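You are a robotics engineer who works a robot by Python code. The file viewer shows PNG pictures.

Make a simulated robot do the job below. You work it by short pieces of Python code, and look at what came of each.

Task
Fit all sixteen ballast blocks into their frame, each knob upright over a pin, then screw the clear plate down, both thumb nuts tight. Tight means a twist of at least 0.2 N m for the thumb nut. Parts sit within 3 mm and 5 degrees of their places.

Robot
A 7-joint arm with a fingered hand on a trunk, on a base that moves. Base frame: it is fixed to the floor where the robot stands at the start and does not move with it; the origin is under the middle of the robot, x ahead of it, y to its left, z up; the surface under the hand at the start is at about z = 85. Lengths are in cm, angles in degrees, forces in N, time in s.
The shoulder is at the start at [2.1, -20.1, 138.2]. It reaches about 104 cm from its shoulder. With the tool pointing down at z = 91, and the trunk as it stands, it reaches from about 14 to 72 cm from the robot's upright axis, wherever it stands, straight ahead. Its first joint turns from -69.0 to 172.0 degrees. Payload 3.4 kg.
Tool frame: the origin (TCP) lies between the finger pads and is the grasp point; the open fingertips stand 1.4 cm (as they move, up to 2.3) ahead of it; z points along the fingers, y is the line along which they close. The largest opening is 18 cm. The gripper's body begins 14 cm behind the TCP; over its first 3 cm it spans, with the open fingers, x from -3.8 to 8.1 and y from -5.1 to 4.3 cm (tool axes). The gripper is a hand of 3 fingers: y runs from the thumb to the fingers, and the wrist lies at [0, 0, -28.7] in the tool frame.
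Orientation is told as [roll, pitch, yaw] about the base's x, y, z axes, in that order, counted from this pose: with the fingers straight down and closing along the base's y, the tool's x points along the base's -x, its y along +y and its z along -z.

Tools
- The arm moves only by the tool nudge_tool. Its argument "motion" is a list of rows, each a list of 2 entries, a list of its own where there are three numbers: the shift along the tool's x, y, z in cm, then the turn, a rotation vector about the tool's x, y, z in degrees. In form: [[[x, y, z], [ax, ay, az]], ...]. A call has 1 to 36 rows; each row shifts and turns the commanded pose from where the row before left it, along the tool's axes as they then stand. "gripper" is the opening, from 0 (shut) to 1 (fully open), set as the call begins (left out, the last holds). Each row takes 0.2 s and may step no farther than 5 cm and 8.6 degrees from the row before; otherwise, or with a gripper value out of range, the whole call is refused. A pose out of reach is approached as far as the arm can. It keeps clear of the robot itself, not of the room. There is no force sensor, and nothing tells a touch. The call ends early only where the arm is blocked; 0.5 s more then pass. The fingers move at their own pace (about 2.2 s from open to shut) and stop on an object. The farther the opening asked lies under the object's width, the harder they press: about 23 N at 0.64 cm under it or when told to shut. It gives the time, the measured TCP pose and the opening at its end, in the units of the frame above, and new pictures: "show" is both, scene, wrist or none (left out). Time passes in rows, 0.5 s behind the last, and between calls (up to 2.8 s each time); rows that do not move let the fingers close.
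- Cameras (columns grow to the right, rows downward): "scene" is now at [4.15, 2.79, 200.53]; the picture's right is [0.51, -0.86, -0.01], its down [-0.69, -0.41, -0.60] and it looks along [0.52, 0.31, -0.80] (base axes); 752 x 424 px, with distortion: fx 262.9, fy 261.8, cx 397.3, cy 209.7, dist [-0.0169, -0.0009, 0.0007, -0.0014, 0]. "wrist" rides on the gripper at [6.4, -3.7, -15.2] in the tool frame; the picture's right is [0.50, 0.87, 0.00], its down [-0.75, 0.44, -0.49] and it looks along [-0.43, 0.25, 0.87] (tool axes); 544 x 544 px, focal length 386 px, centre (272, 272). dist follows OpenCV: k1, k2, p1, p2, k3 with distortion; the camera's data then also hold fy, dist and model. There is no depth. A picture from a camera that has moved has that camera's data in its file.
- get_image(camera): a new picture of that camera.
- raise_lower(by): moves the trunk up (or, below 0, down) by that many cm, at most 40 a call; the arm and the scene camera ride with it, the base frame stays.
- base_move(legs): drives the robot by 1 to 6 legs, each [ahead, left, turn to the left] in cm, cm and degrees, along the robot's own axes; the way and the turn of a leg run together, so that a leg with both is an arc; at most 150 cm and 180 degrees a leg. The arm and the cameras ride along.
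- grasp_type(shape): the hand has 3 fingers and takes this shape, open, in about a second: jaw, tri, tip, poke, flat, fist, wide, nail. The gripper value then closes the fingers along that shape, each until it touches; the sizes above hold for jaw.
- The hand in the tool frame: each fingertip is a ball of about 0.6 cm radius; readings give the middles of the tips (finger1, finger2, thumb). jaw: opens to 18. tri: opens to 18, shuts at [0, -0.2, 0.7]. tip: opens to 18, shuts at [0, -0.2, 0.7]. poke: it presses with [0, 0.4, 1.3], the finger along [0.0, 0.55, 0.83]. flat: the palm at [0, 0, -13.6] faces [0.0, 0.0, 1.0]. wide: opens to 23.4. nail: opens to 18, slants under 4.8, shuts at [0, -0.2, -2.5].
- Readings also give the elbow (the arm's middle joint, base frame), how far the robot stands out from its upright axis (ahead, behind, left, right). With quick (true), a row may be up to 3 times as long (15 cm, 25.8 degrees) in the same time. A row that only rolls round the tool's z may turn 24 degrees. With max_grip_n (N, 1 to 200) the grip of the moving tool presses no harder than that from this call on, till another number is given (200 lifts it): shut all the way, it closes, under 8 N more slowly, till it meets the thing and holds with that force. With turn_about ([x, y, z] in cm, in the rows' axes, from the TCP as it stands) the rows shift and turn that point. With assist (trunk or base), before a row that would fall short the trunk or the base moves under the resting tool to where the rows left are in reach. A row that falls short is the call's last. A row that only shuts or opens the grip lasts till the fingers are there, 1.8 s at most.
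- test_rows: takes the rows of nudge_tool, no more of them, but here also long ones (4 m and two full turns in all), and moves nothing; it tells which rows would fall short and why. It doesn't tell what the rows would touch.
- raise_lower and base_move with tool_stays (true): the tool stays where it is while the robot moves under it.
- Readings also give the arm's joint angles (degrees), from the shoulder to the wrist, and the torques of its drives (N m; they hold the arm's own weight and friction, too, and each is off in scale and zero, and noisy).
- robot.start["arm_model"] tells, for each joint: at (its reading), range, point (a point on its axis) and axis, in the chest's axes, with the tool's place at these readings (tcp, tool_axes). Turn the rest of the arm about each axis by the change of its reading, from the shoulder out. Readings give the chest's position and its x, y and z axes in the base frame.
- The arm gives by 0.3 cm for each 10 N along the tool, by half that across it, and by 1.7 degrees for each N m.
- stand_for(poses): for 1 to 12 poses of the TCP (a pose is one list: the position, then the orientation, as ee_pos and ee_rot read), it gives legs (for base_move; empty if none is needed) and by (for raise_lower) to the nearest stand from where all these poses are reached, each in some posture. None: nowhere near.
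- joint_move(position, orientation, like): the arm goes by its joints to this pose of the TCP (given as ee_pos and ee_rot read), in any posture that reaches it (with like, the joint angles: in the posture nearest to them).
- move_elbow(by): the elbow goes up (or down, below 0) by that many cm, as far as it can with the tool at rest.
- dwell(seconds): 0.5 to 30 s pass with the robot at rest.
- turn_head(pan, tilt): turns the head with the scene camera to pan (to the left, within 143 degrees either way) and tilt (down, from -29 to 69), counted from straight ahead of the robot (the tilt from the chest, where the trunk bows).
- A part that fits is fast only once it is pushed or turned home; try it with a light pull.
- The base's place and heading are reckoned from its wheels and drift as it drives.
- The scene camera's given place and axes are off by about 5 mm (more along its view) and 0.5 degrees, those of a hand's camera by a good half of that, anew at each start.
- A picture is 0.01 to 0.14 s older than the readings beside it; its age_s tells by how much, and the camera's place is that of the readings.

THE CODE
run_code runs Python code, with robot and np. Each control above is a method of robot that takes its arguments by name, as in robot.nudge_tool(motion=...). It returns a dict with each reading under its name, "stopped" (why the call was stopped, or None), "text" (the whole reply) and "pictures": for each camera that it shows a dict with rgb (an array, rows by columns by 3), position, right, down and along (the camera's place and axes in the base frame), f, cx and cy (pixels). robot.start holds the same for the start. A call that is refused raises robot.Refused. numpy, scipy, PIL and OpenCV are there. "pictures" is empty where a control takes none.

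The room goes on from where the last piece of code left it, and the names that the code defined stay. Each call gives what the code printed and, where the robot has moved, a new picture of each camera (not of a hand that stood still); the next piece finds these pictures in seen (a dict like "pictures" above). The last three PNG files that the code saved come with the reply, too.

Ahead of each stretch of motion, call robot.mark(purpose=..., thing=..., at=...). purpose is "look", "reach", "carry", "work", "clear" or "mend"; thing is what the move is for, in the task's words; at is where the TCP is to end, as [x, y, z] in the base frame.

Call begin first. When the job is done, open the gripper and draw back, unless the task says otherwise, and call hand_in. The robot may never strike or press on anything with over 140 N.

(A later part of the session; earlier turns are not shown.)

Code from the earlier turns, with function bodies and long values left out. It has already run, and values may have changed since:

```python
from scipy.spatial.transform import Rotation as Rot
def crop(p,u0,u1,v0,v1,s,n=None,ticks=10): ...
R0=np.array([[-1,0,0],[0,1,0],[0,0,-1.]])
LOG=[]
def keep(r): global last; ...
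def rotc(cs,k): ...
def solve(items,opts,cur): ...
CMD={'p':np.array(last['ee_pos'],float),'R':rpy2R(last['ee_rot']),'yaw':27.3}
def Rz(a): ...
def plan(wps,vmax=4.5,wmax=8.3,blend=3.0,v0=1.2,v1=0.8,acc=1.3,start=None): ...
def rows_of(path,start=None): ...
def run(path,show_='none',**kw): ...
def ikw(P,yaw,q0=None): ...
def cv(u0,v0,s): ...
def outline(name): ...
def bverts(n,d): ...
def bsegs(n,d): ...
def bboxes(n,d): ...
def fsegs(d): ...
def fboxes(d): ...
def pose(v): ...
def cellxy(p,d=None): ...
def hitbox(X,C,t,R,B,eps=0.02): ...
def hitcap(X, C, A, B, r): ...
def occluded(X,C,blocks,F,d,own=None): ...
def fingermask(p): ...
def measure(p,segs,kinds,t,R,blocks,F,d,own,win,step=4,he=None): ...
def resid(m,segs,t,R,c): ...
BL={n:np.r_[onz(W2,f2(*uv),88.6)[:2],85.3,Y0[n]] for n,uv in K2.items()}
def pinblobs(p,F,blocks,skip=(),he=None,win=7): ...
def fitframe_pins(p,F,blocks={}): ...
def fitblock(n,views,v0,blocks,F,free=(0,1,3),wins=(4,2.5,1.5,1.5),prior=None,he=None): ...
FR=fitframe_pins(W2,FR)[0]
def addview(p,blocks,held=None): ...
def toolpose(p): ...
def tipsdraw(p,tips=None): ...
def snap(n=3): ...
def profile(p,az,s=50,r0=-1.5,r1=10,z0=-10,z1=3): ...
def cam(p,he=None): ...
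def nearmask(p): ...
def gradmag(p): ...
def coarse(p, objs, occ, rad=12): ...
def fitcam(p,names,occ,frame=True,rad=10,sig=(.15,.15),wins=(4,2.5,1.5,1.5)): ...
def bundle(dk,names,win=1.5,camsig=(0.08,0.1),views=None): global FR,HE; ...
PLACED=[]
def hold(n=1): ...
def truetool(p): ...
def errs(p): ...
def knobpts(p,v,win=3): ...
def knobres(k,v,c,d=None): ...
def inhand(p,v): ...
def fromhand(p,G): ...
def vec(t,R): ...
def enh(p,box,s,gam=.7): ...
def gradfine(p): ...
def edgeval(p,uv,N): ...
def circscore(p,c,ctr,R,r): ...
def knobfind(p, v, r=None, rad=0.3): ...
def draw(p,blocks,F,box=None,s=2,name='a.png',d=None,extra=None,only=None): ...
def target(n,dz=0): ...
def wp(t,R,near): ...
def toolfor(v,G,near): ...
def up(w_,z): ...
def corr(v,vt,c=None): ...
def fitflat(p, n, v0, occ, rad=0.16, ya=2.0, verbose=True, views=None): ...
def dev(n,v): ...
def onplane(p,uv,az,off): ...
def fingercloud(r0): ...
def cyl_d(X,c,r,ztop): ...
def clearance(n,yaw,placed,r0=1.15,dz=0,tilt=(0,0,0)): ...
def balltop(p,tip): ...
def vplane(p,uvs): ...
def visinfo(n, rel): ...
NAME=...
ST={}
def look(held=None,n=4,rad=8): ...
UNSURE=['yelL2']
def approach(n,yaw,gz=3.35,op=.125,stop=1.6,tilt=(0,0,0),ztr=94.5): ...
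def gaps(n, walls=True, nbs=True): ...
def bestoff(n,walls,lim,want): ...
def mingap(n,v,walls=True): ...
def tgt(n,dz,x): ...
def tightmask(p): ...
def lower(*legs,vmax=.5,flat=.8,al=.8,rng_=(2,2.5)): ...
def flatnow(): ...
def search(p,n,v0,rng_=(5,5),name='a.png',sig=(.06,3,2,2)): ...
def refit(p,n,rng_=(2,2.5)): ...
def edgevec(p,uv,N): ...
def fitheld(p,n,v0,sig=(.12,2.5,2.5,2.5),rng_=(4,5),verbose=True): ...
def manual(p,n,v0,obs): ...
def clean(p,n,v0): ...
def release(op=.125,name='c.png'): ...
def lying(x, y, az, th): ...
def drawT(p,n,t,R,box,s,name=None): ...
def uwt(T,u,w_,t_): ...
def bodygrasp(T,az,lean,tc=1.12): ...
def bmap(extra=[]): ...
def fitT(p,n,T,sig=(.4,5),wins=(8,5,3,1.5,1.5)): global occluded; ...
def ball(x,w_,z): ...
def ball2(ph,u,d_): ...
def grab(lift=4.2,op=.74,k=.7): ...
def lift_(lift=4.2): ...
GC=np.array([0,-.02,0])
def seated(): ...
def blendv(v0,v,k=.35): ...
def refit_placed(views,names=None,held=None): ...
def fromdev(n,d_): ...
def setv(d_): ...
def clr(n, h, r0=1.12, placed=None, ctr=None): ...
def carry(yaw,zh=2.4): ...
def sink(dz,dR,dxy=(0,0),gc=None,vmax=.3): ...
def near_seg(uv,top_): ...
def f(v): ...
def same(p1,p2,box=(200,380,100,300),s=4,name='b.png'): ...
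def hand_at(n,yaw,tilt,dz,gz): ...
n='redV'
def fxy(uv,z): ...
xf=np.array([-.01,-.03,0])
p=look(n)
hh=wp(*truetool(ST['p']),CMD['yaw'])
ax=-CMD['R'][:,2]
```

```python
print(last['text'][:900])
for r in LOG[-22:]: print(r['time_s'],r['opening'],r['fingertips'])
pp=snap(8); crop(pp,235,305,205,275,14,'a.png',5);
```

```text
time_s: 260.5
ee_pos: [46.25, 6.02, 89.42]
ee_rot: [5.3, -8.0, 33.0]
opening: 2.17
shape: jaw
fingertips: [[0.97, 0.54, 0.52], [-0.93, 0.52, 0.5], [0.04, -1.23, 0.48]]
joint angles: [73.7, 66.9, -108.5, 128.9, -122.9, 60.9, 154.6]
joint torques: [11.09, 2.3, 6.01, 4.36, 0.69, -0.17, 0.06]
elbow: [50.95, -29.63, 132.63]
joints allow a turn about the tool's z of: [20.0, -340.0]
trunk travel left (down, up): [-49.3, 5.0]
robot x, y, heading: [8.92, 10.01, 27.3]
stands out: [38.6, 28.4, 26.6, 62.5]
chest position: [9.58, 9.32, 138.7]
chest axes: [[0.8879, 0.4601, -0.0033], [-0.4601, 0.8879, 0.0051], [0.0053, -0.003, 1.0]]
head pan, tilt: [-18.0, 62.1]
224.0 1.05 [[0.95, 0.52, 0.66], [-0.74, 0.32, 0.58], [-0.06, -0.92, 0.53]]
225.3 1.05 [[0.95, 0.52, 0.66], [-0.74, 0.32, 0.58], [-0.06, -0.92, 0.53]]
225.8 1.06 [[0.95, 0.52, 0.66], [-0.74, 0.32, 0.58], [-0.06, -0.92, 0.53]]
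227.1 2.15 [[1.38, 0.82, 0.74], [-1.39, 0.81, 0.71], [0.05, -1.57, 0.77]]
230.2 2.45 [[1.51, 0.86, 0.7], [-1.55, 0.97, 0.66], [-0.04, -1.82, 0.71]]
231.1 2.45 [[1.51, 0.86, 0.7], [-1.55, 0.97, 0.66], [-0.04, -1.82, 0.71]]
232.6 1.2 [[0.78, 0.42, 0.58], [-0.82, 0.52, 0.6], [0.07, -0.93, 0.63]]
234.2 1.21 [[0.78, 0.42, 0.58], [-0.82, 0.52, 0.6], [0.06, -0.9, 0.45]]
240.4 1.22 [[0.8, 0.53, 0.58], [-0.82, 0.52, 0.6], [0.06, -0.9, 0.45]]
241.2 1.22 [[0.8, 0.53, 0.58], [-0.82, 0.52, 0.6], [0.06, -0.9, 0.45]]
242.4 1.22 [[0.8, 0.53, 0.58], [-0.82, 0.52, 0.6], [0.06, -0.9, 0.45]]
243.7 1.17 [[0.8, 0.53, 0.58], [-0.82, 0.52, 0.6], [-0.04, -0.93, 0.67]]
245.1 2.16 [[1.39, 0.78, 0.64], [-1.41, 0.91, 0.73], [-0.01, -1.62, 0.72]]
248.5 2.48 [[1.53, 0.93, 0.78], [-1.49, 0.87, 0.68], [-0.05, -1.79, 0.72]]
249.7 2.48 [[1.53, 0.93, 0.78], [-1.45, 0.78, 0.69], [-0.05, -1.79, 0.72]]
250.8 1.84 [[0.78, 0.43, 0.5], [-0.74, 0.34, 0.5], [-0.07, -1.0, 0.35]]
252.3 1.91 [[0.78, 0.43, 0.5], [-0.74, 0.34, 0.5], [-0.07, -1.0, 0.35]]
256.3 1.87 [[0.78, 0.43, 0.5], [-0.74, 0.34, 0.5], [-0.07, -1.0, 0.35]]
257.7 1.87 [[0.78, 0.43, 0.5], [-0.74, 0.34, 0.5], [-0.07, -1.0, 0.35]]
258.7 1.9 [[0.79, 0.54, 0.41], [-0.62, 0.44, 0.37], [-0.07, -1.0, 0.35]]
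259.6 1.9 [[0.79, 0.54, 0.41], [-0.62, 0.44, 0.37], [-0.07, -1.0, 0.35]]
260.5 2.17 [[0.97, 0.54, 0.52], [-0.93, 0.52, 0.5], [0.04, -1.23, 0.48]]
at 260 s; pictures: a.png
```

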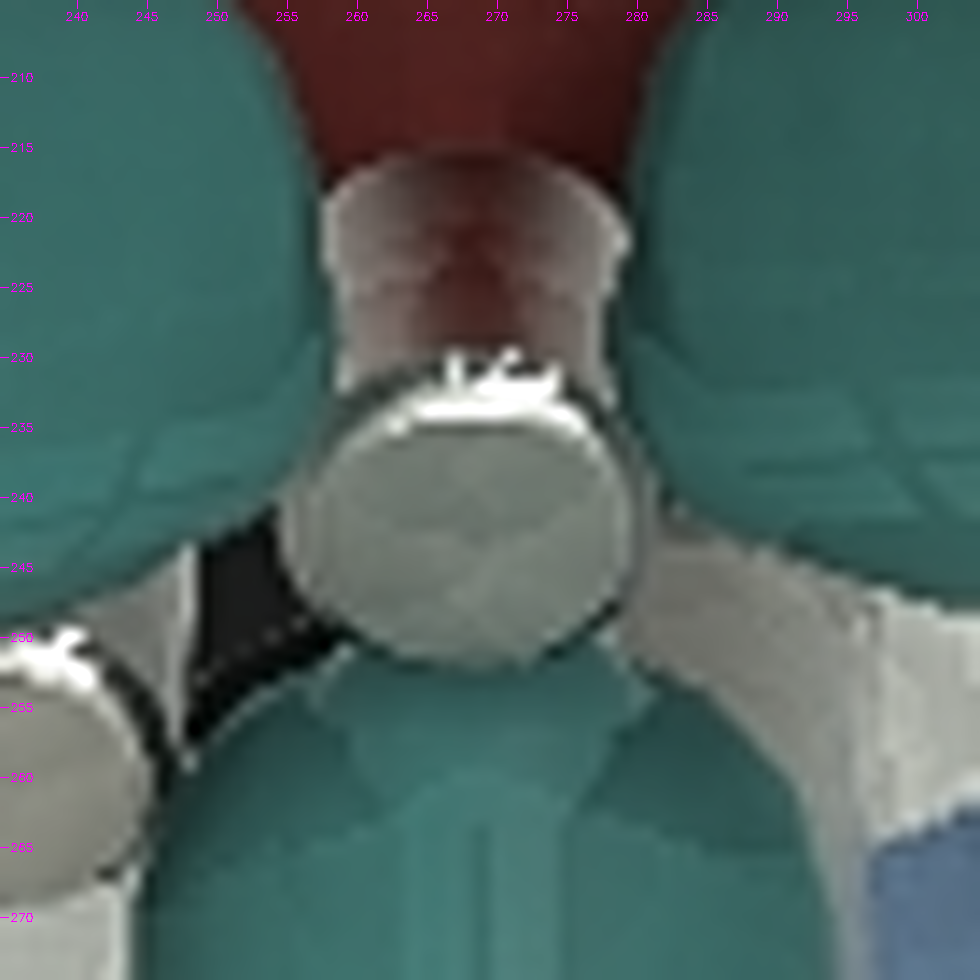

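```python
r=run(hold(),gripper=.126); print(r['fingertips'])
p=look(); v,k=fitflat(clean(p,n,np.r_[BL[n],0,0]),n,BL[n],BL,rad=.12,ya=1.5); print(dev(n,v),k); ST['p']=p
draw(p,{m:BL[m] for m in PLACED},FR,(150,390,100,350),4,'c.png',only=n);
```

```text
t 261.1 pos [46.25, 5.97, 89.42] rot [5.4, -7.8, 33.0] err [ 0.09 -0.14  0.02] [-0.04  0.17  0.12] open 2.3 q [73.7, 67.0, -108.5, 128.9, -122.9, 60.9, 154.5]
[[0.97, 0.54, 0.52], [-0.93, 0.52, 0.5], [0.04, -1.23, 0.48]]
cam (array([-0.16, -0.02, -0.02, -0.1 ,  0.14,  0.17]), 711, np.float64(0.45)) true-cmd [0.05 0.05 0.06] [0.13 0.4  0.23]
[-0.05 -0.13  0.    0.83] 15
at 261 s; pictures: scene, wrist, c.png
```

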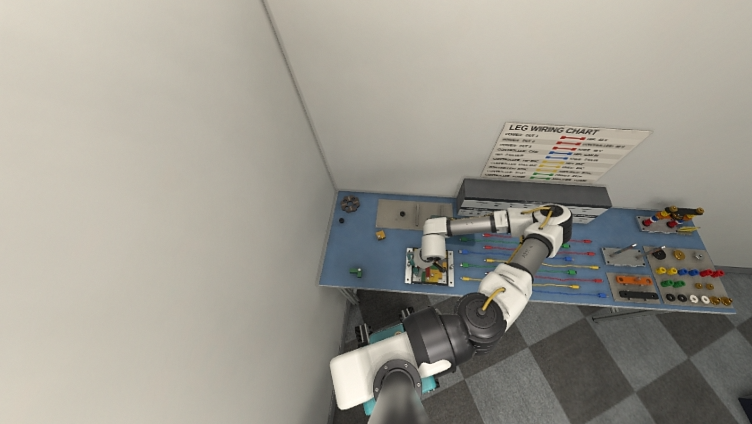

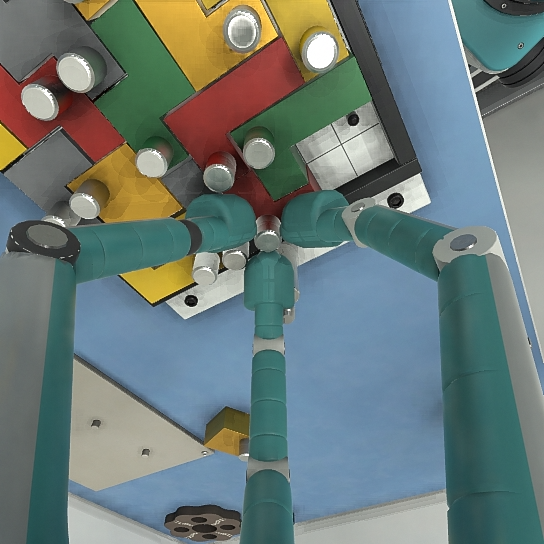

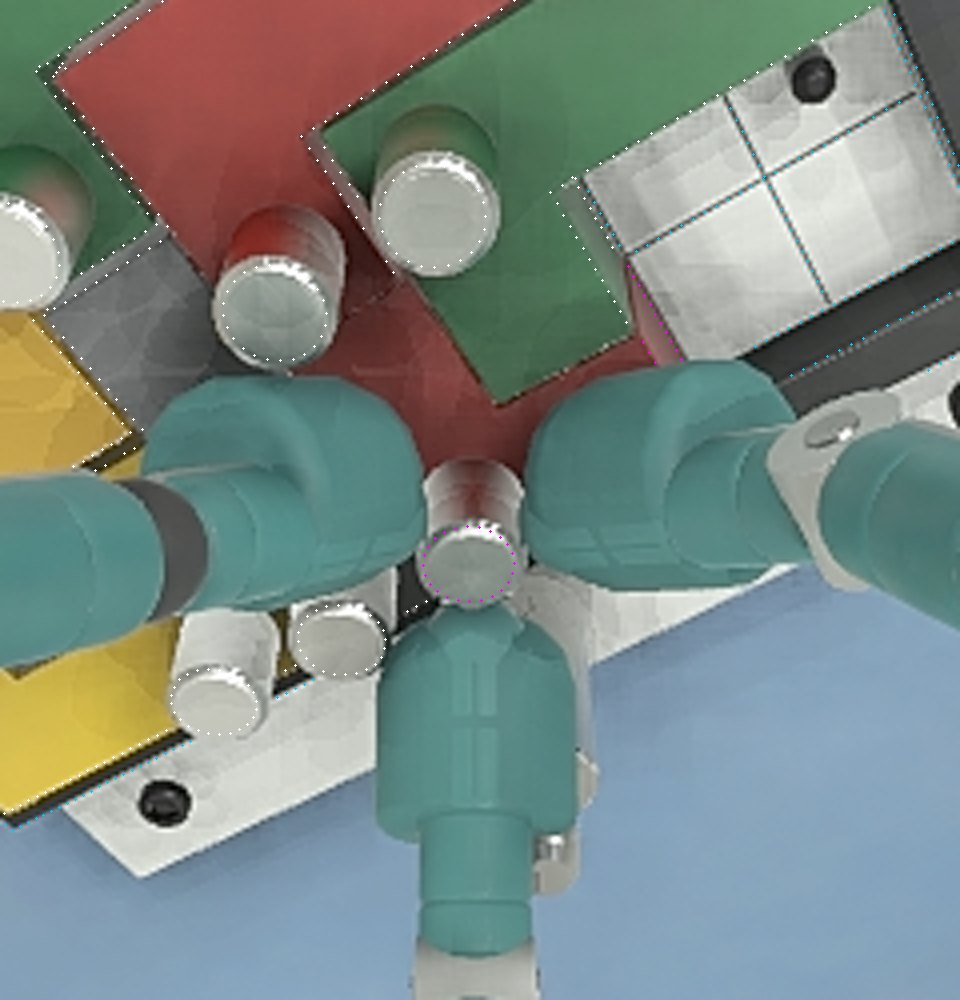

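```python
r=run(hold(),gripper=.148); print(r['fingertips'])
p=look(); ST['p']=p
draw(p,{m:BL[m] for m in PLACED},FR,(150,390,100,350),4,'c.png',only=n);
```

```text
t 261.6 pos [46.28, 5.95, 89.43] rot [5.4, -8.0, 33.0] err [ 0.12 -0.16  0.03] [0.07 0.01 0.12] open 2.54 q [73.7, 67.0, -108.5, 128.9, -122.9, 60.9, 154.4]
[[1.27, 0.82, 0.5], [-1.11, 0.6, 0.49], [0.01, -1.54, 0.49]]
cam (array([-0.09,  0.05, -0.07, -0.07,  0.22,  0.12]), 705, np.float64(0.44)) true-cmd [0.07 0.03 0.08] [0.13 0.37 0.21]
at 262 s; pictures: scene, wrist, c.png
```

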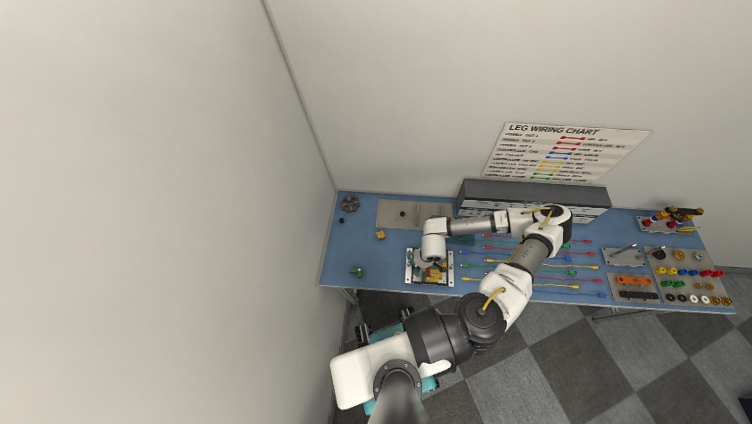

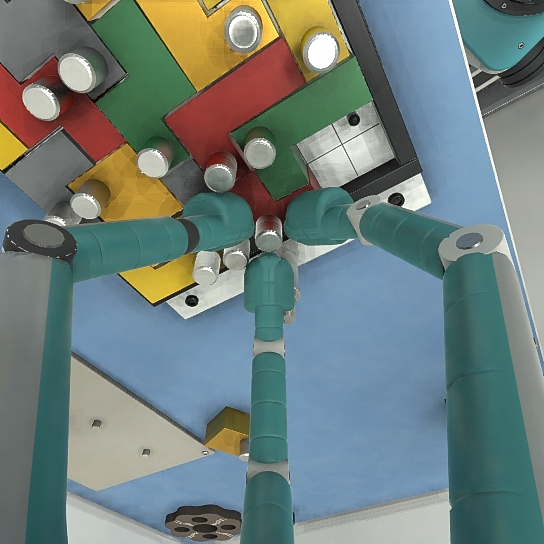

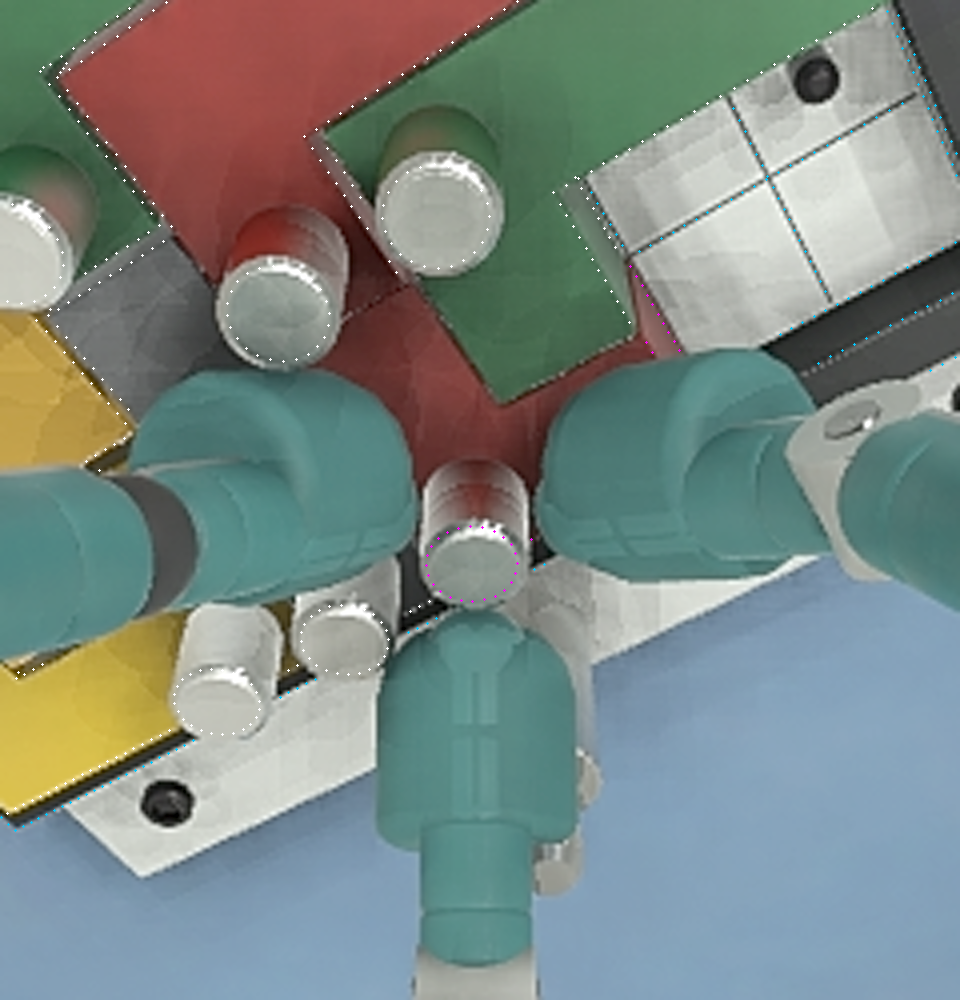

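```python
BL['redV']=fromdev('redV',np.array([0,-.06,0,0.]))[:4]
def approach(n,yaw,gz=3.35,op=.125,stop=1.6,tilt=(0,0,0),ztr=94.5,out=0):
    ST.clear(); ST.update(n=n,gz=gz)
    b=BL[n]; R=Rot.from_rotvec(tilt,degrees=True).as_matrix()@Rz(yaw)@R0; g=b[:3]+[0,0,gz-.5]-R@(GC+[0,0,.5]); w_=(g+[0,0,stop],yaw,np.array(tilt,float))
    robot.mark(purpose='reach',thing='ballast block (%s)'%NAME[n],at=g.round(2).tolist())
    c=wp(CMD['p'],CMD['R'],CMD['yaw'])
    if out: c=(c[0]-CMD['R'][:,2]*out,)+c[1:]
    run(plan([up(c,max(ztr+.6,c[0][2]+.1)),up(w_,ztr+.6),w_],v0=.6 if out else .9),gripper=op)
    p=look(); occ={m:v for m,v in BL.items() if m!=n}
    v,k=fitflat(p,n,BL[n],occ,rad=.12 if n not in UNSURE else .5,ya=1 if n not in UNSURE else 5); print('block moved by',v-BL[n],k); BL[n]=v
    t,R=truetool(p); ST['d']=v[:3]+[0,0,gz-.5]-(t+R@(GC+[0,0,.5])); print('to go',ST['d'],last['fingertips']); ST['p']=p
    draw(p,{n:v},FR,(170,370,110,330),4,'a.png')
approach('orO',100,gz=3.35,op=.148,out=5.6)
```

```text
t 264.8 pos [57.79, 24.46, 90.3] rot [0.3, -0.1, 100.0] err [ 0.11 -0.14  0.17] [0.05 0.31 0.  ] open 2.55 q [80.4, 33.5, -105.7, 89.1, -98.3, 69.1, 75.6]
cam (array([-0.09, -0.06,  0.08, -0.13, -0.  ,  0.12]), 119, np.float64(0.19)) true-cmd [0.   0.06 0.04] [ 0.12  0.3  -0.11]
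block moved by [-0.01 -0.    0.    0.06] 141
to go [-0.   -0.06 -1.64] [[1.75, 0.95, 0.67], [-1.73, 0.92, 0.81], [0.0, -1.97, 0.74]]
at 265 s; pictures: scene, wrist, a.png
```

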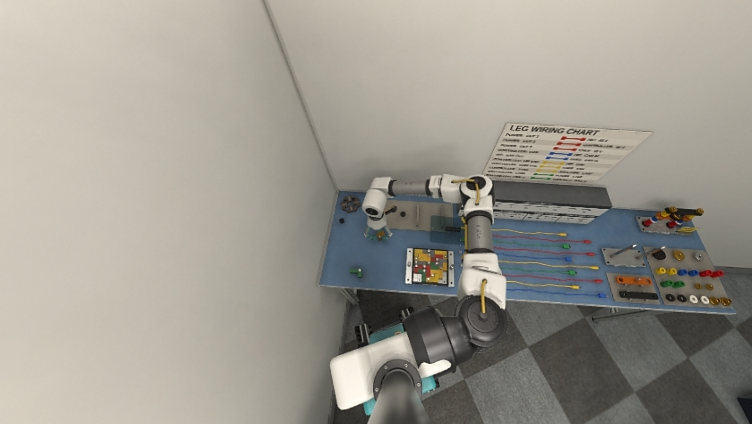

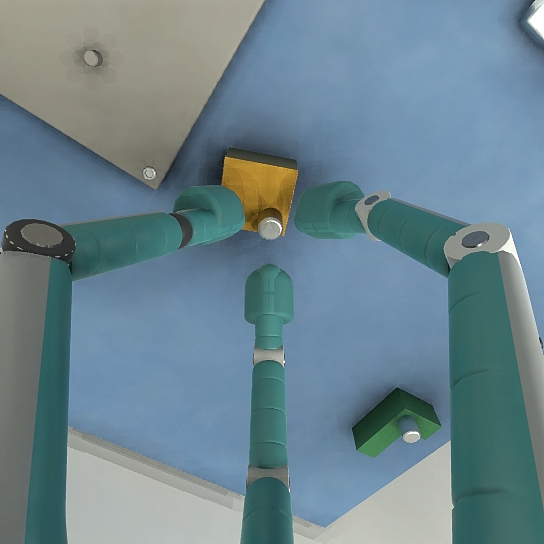

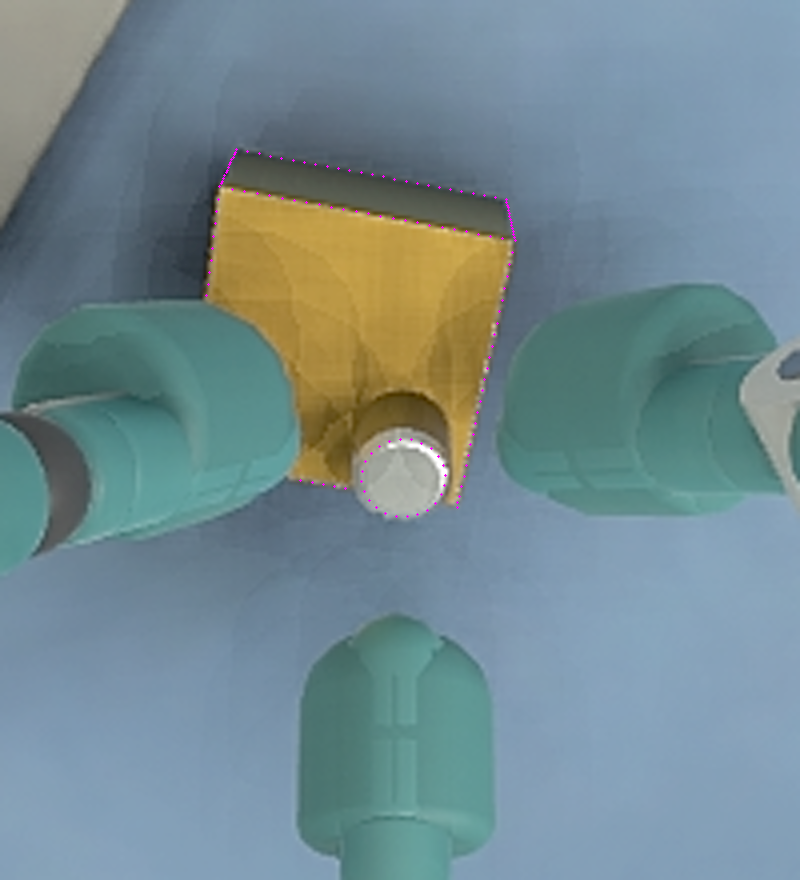

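```python
grab(k=.8,op=.72)
```

```text
t 266.0 pos [57.71, 24.47, 88.53] rot [0.2, -0.1, 99.9] err [ 0.04 -0.08  0.04] [ 0.06  0.21 -0.1 ] open 2.55 q [78.9, 32.9, -106.0, 87.6, -99.3, 67.8, 75.3]
t 267.2 pos [57.75, 24.46, 88.5] rot [0.2, -0.1, 99.9] err [ 0.08 -0.09  0.01] [ 0.06  0.21 -0.1 ] open 0.89 q [78.9, 32.9, -106.0, 87.6, -99.3, 67.7, 75.3]
[[1.04, 0.63, 0.71], [-0.88, 0.43, 0.73], [-0.02, -0.86, 0.58]]
knob top in hand [0.09 0.1  0.04]
t 268.9 pos [57.69, 24.66, 92.7] rot [0.2, -0.2, 99.9] err [0.02 0.11 0.01] [ 0.16  0.23 -0.1 ] open 0.98 q [82.1, 34.5, -104.4, 91.0, -97.4, 71.3, 76.0]
[[1.0, 0.43, 0.68], [-0.88, 0.43, 0.73], [-0.02, -0.86, 0.58]]
cam (array([-0.04,  0.09, -0.06,  0.05,  0.01,  0.09]), 63, np.float64(0.09)) true-cmd [0.13 0.13 0.08] [ 0.03  0.21 -0.17]
held [57.61 24.66 89.43 28.72  1.64  3.41] knob 6.5 [(425, [-0.9, 1.6, 3.4]), (425, [-0.7, 1.3, 4.5]), (424, [-1.3, 1.4, 4.0]), (424, [-1.4, 1.6, 3.6]), (424, [-1.4, 1.6, 3.5])]
grip centre [0.1  0.04 0.5 ]
at 269 s; pictures: scene, wrist, b.png
```

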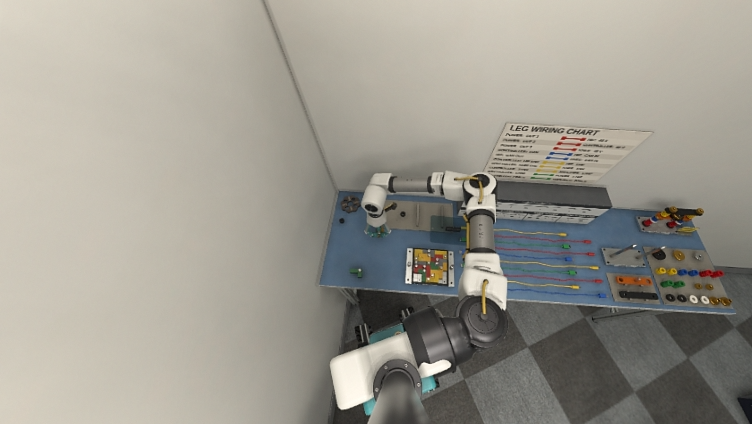

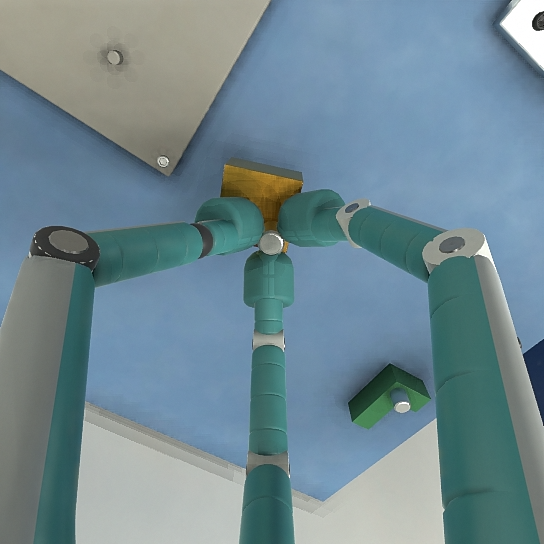

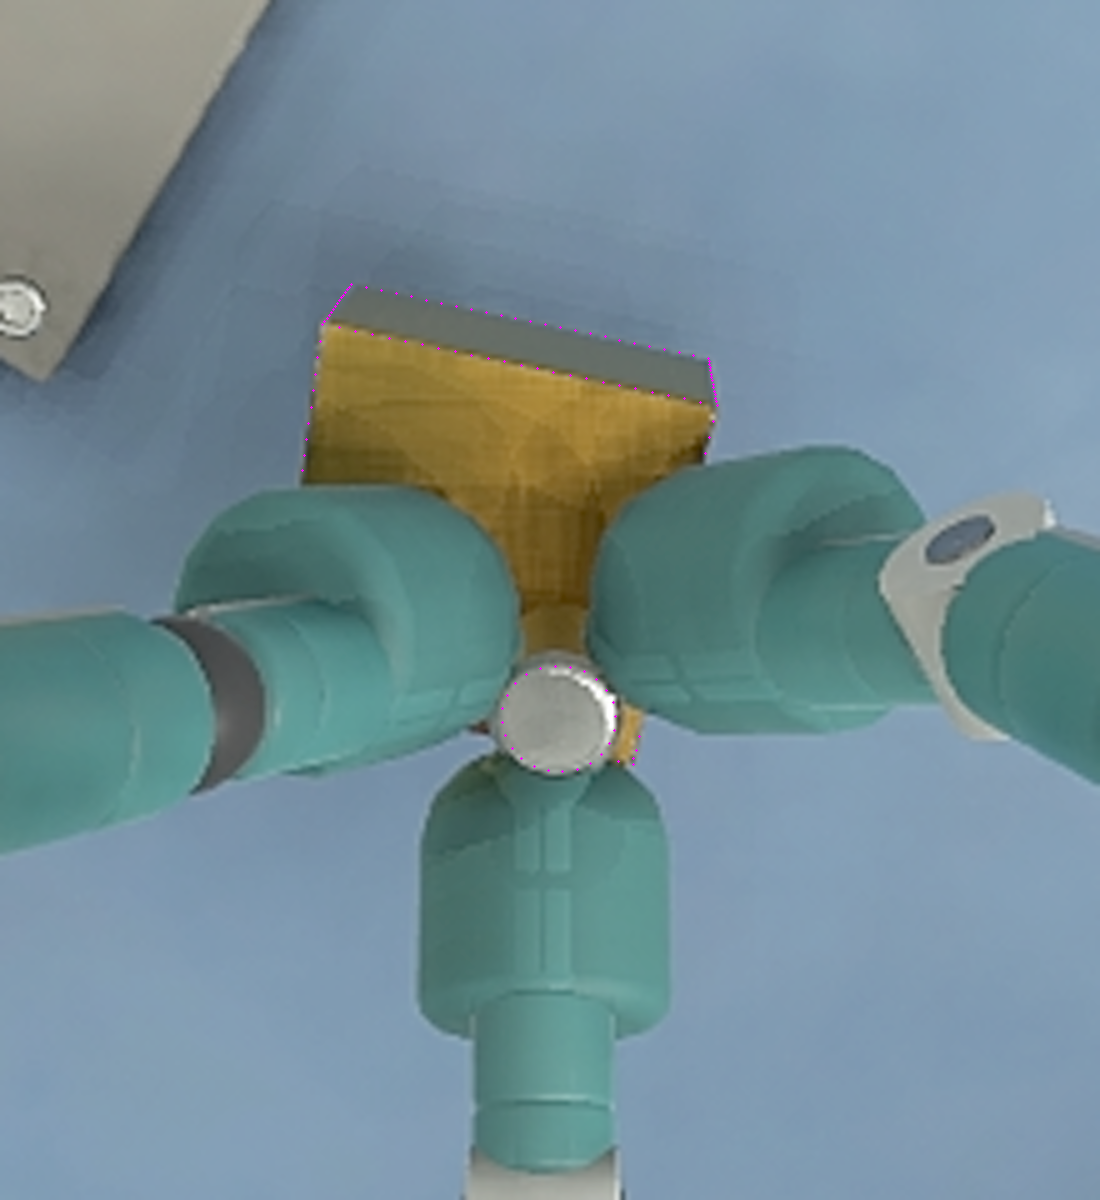

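```python
P0=ST['p']; carry(165); same(P0,ST['p'],box=(190,350,130,300),s=5)
```

```text
entry [-0.1   0.12  0.06] 0.189 final [ 0.    0.01 -0.07] 0.077
hand (array([40.79,  3.97, 91.72]), np.float64(165.9431882687276), array([ 2.27, -2.76,  0.  ])) finger room 0.74
t 272.1 pos [40.92, 3.85, 91.87] rot [-2.6, 1.8, 166.0] err [ 0.13 -0.12  0.15] [-0.19  0.38  0.1 ] open 1.03 q [84.5, 61.4, -118.5, 137.3, -120.9, 69.4, 34.0]
[[0.87, 0.48, 0.73], [-0.8, 0.41, 0.74], [-0.02, -0.86, 0.58]]
cam (array([-0.01,  0.06, -0.06,  0.08, -0.05, -0.02]), 613, np.float64(0.41)) true-cmd [ 0.1  -0.07  0.13] [-0.29  0.21  0.01]
pred [-0.02  0.03  2.53  0.07 -0.29  0.21]
held [40.98  3.83 88.55 94.35  0.79  0.65] knob 6.8 [(529, [-0.5, 1.1, 0.4]), (529, [-0.1, 0.1, 0.1]), (529, [-0.1, 0.1, 0.1]), (526, [-0.5, 1.8, 0.7]), (521, [-1.0, 2.1, 0.3])]
dev [-0.02  0.02  2.58 -0.42  0.79  0.65] {'wall': 0.067, 'greenL1': 0.092, 'redV': 0.099} grip centre [0.13 0.09 0.45]
use [-0.02  0.02  2.55 -0.1   0.09  0.37] {'wall': 0.069, 'greenL1': 0.093, 'redV': 0.111}
at 272 s; pictures: scene, wrist, a.png, b.png
```

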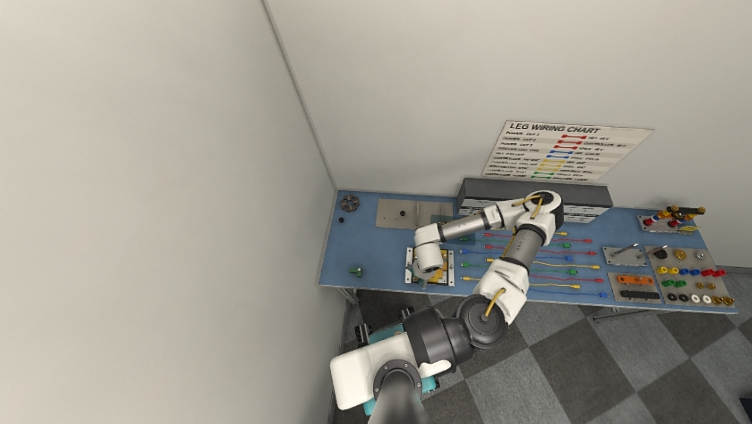

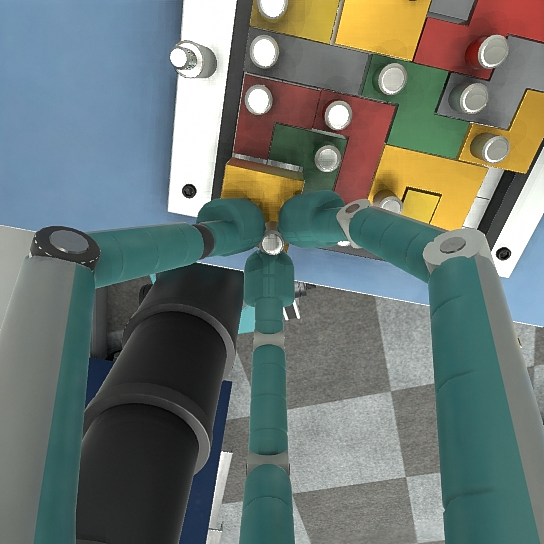

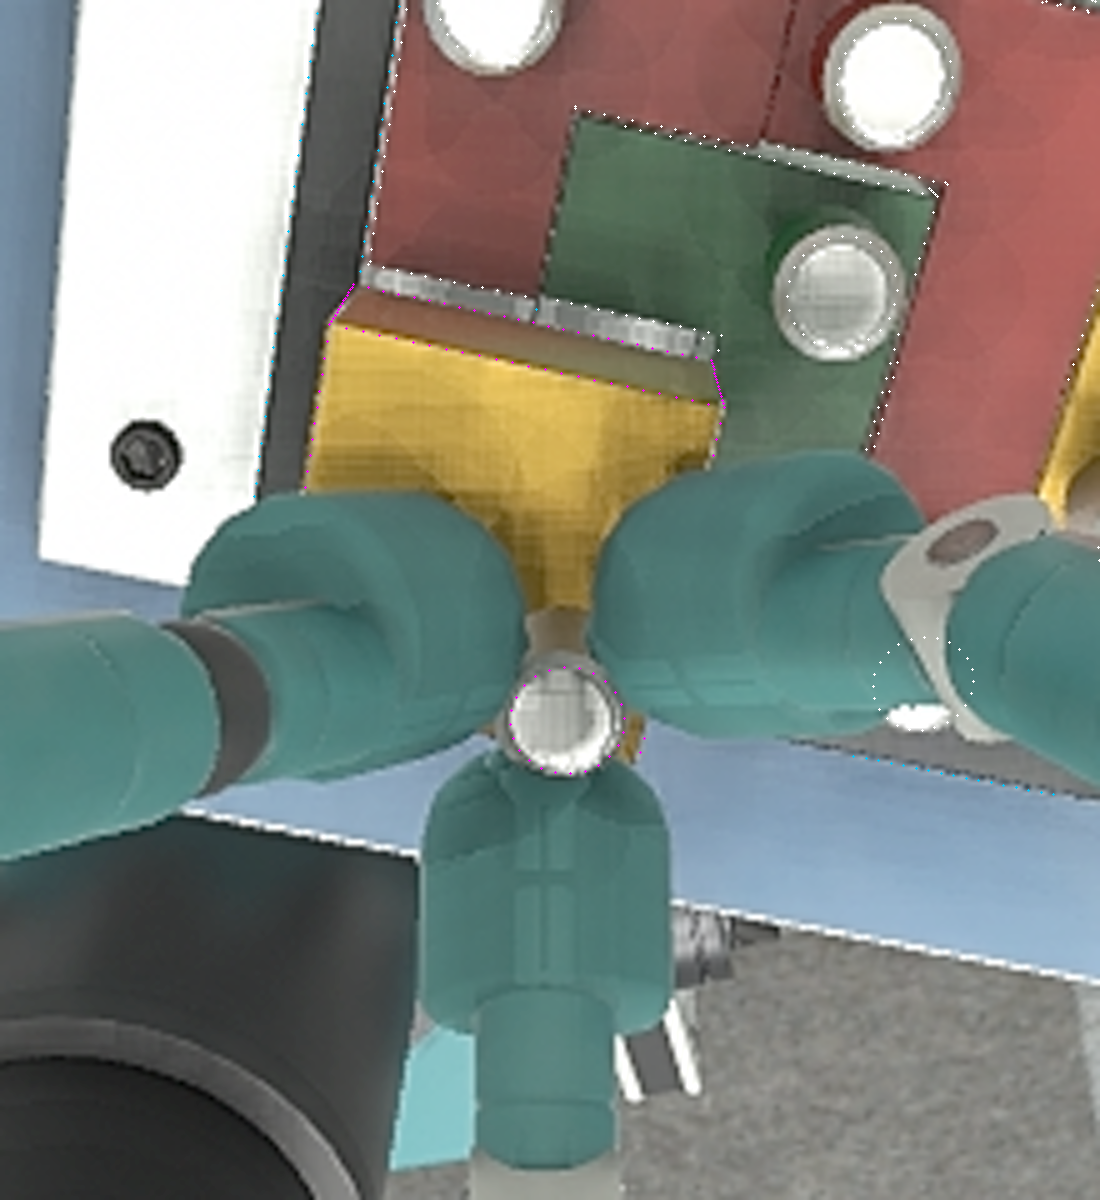

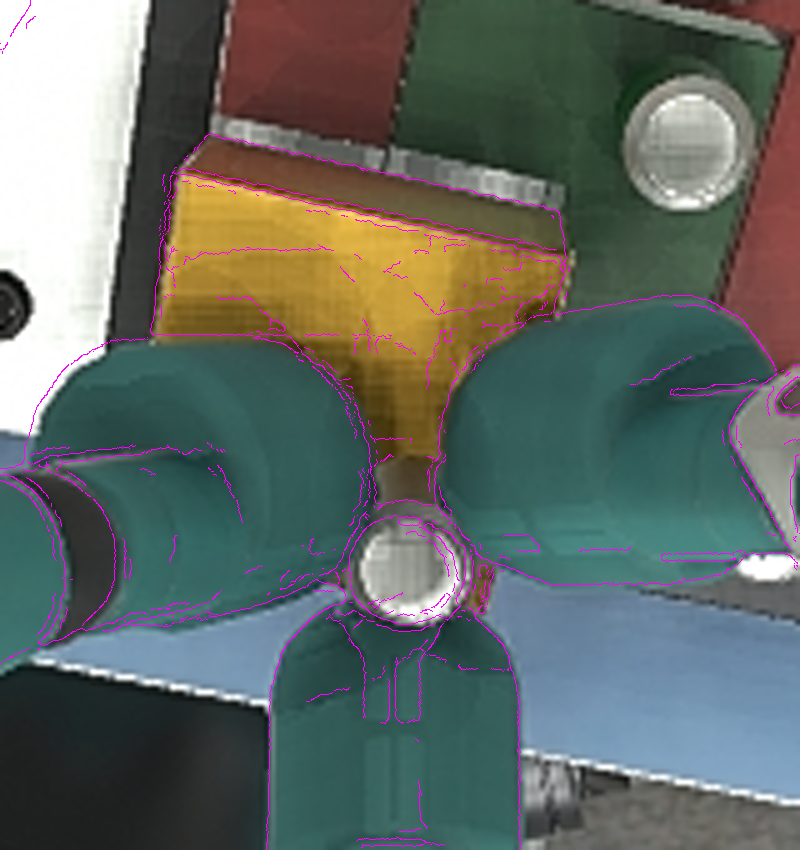

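```python
n='orO'; xe=np.array([-.07,.08,0]); xf=np.array([.01,0,0])
lower((2.15,xe),(1.7,xe),(1.3,xf),al=.8,vmax=.4,flat=1.2,rng_=(1,1.25))
```

```text
t 273.4 pos [40.97, 4.02, 90.56] rot [-3.1, 1.9, 165.8] err [0.13 0.08 0.06] [ 0.27  0.16 -0.18] open 1.03 q [82.8, 61.3, -118.9, 136.5, -123.2, 68.1, 34.4]
cam (array([ 0.16, -0.12, -0.11, -0.19, -0.28,  0.04]), 610, np.float64(0.5)) true-cmd [ 0.07 -0.01  0.1 ] [ 0.36  0.3  -0.23]
pred [-0.    0.09  1.3  -0.24  0.74  0.45]
held [41.07  3.92 87.32 94.67  1.99 -0.44] knob 6.6 [(297, [0.1, 1.2, -0.9]), (297, [0.1, 1.0, -0.8]), (296, [0.1, 0.1, -1.2]), (293, [-0.0, 0.2, -0.2]), (293, [-0.0, 0.2, -0.2])]
dev [ 0.07  0.1   1.35 -0.1   1.99 -0.44] {'wall': -0.002, 'greenL1': 0.045, 'redV': 0.02} grip centre [0.15 0.1  0.43]
use [ 0.02  0.09  1.31 -0.19  1.18  0.14] {'wall': 0.003, 'greenL1': 0.093, 'redV': 0.063}
at 273 s; pictures: scene, wrist, a.png
```

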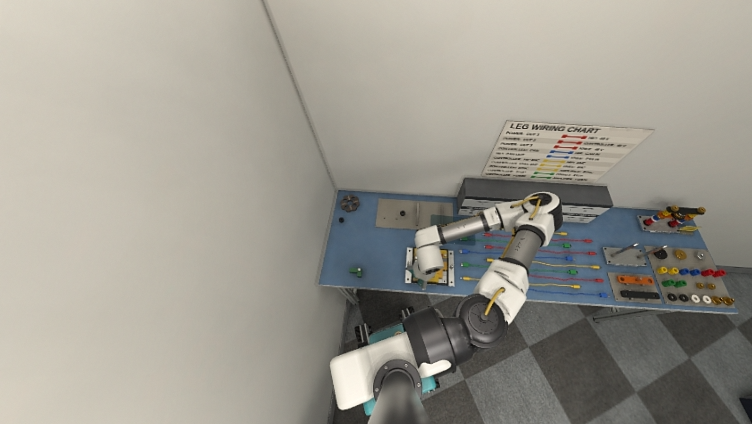

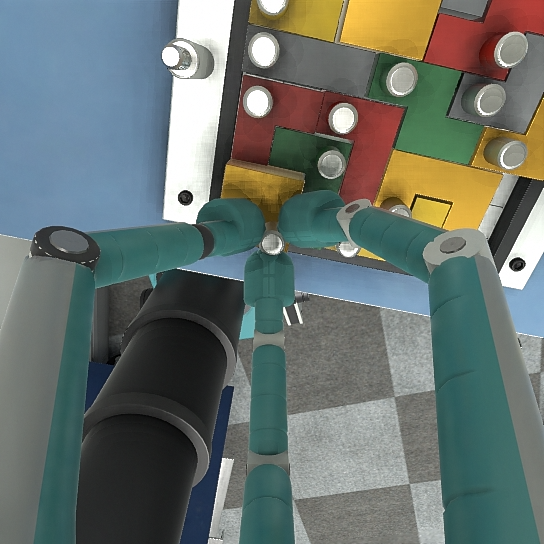

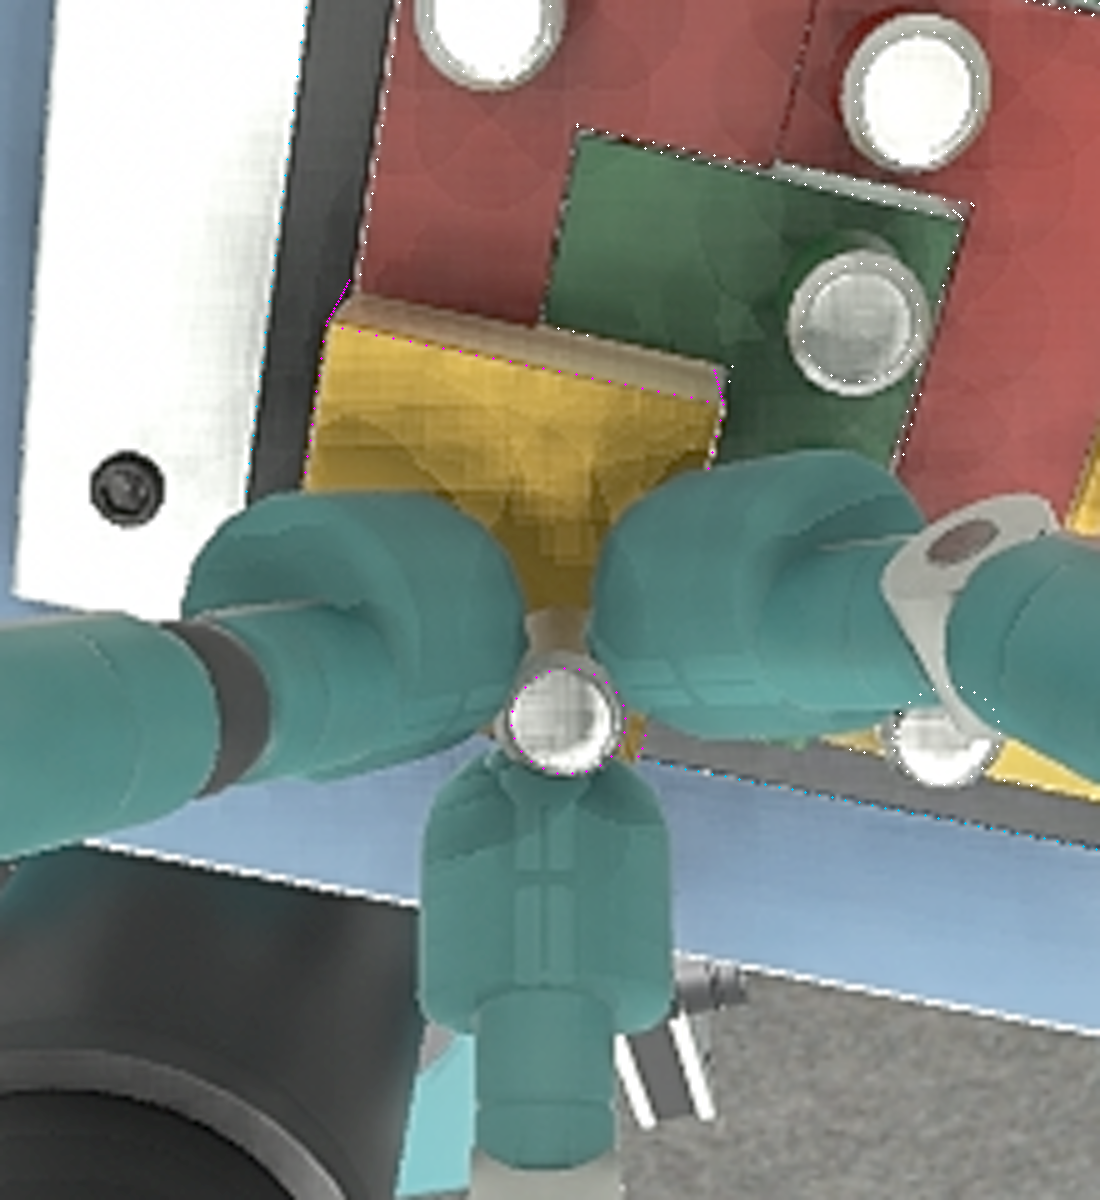

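```python
xf=np.array([.02,-.015,0])
lower((1.22,xf),(1.0,xf),(.02,xf),al=1,vmax=.4,flat=1.5,rng_=(1,1.25)); seated()
```

```text
t 274.6 pos [40.89, 3.83, 89.28] rot [-3.0, 2.0, 165.9] err [ 0.04 -0.    0.07] [ 0.15  0.09 -0.28] open 1.03 q [81.1, 60.8, -119.2, 135.4, -124.9, 67.2, 34.7]
cam (array([ 0.07, -0.02, -0.09, -0.21, -0.39,  0.02]), 636, np.float64(0.56)) true-cmd [ 0.06 -0.02  0.14] [ 0.4   0.28 -0.46]
pred [ 0.01 -0.03  0.06 -0.23  1.21  0.11]
held [41.03  3.73 86.03 94.64  0.47  0.24] knob 6.4 [(217, [0.1, -0.7, 0.1]), (215, [-0.1, 0.1, -0.2]), (215, [-0.1, 0.1, -0.2]), (215, [-0.1, 0.1, -0.1]), (215, [-0.1, -0.0, -0.2])]
dev [ 0.01 -0.09  0.06 -0.14  0.47  0.24] {'wall': 0.105, 'greenL1': -0.018, 'redV': 0.078} grip centre [0.14 0.09 0.46]
use [ 0.01 -0.05  0.06 -0.2   0.95  0.16] {'wall': 0.104, 'greenL1': 0.022, 'redV': 0.075}
seated
at 275 s; pictures: scene, wrist, a.png
```

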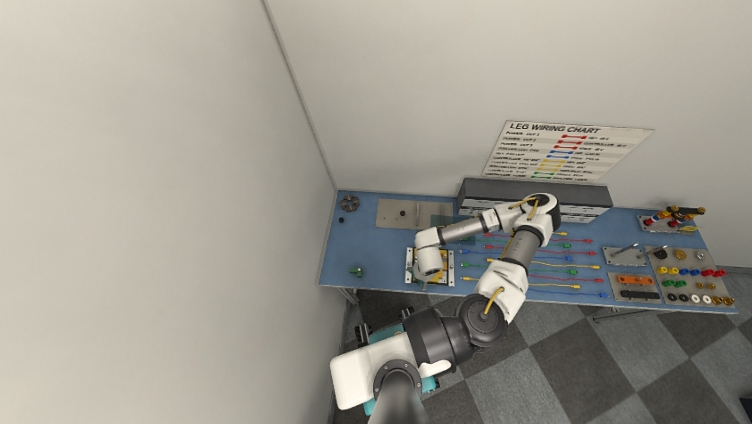

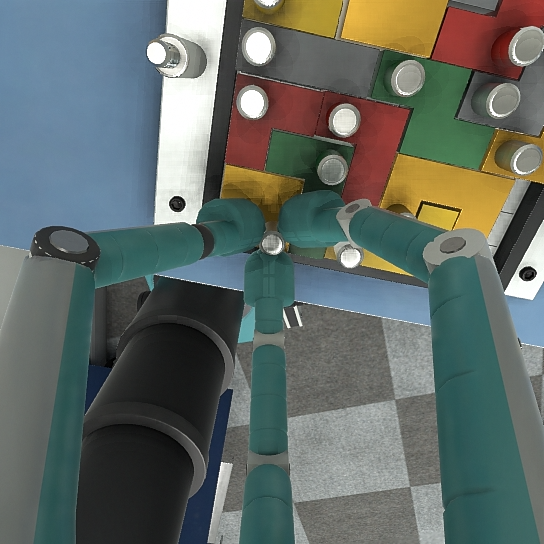

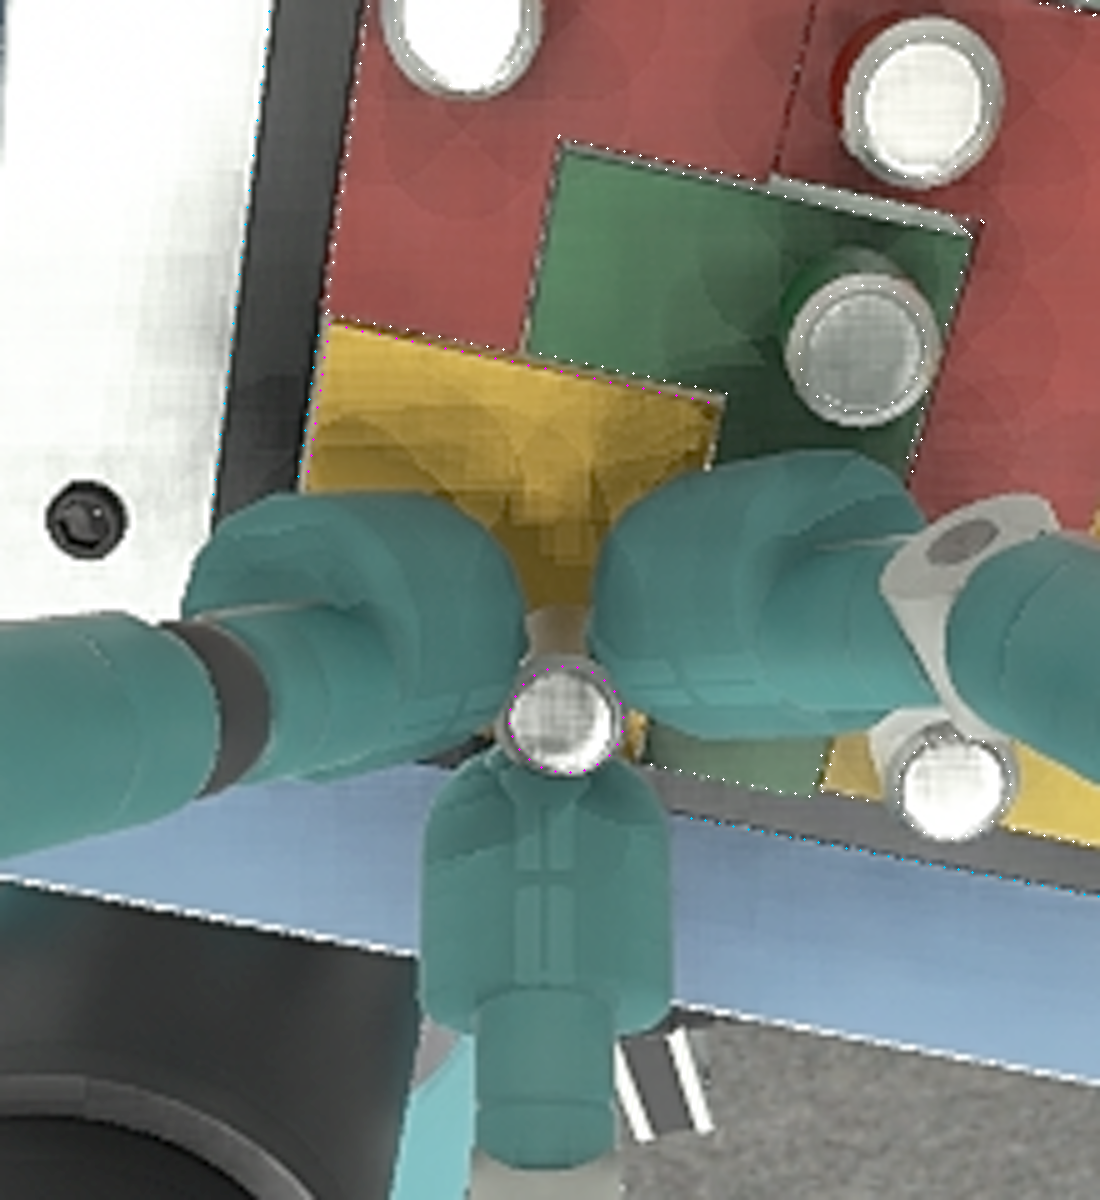

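```python
release(op=.128); print(last['fingertips'])
assert np.linalg.norm(np.array(last['fingertips'])[:,:2],axis=1).mean()>1.35
approach('greenL2',217,gz=3.35,op=.128)
```

```text
flat [ 0.01 -0.06  0.    0.01] 41 {'wall': 0.101, 'greenL1': 0.009, 'redV': 0.089}
t 275.9 pos [40.92, 3.86, 89.29] rot [-3.0, 2.0, 165.9] err [0.07 0.03 0.08] [ 0.15  0.09 -0.28] open 2.35 q [81.1, 60.8, -119.2, 135.4, -124.9, 67.2, 34.6]
cam (array([ 0.1 , -0.01, -0.1 , -0.21, -0.45, -0.12]), 658, np.float64(0.55)) true-cmd [ 0.09 -0.01  0.16] [ 0.55  0.28 -0.35]
placed [-0.01  0.04  0.   -0.12] 39 {'wall': 0.058, 'greenL1': 0.104, 'redV': 0.105}
[[1.53, 0.97, 0.61], [-1.49, 0.89, 0.77], [0.04, -1.72, 0.68]]
t 278.9 pos [40.75, 30.01, 90.28] rot [0.1, -0.2, -143.1] err [-0.02 -0.1   0.15] [-0.2  0.1 -0.1] open 2.37 q [83.3, 18.2, -110.8, 102.3, -102.0, 69.5, -11.9]
cam (array([ 0.04, -0.01, -0.16, -0.04, -0.31, -0.11]), 128, np.float64(0.23)) true-cmd [-0.01  0.02  0.2 ] [ 0.08  0.13 -0.3 ]
block moved by [-0.01 -0.    0.   -0.15] 167
to go [ 0.   -0.02 -1.8 ] [[1.53, 0.97, 0.61], [-1.49, 0.89, 0.77], [-0.01, -1.76, 0.73]]
at 279 s; pictures: scene, wrist, c.png, a.png
```

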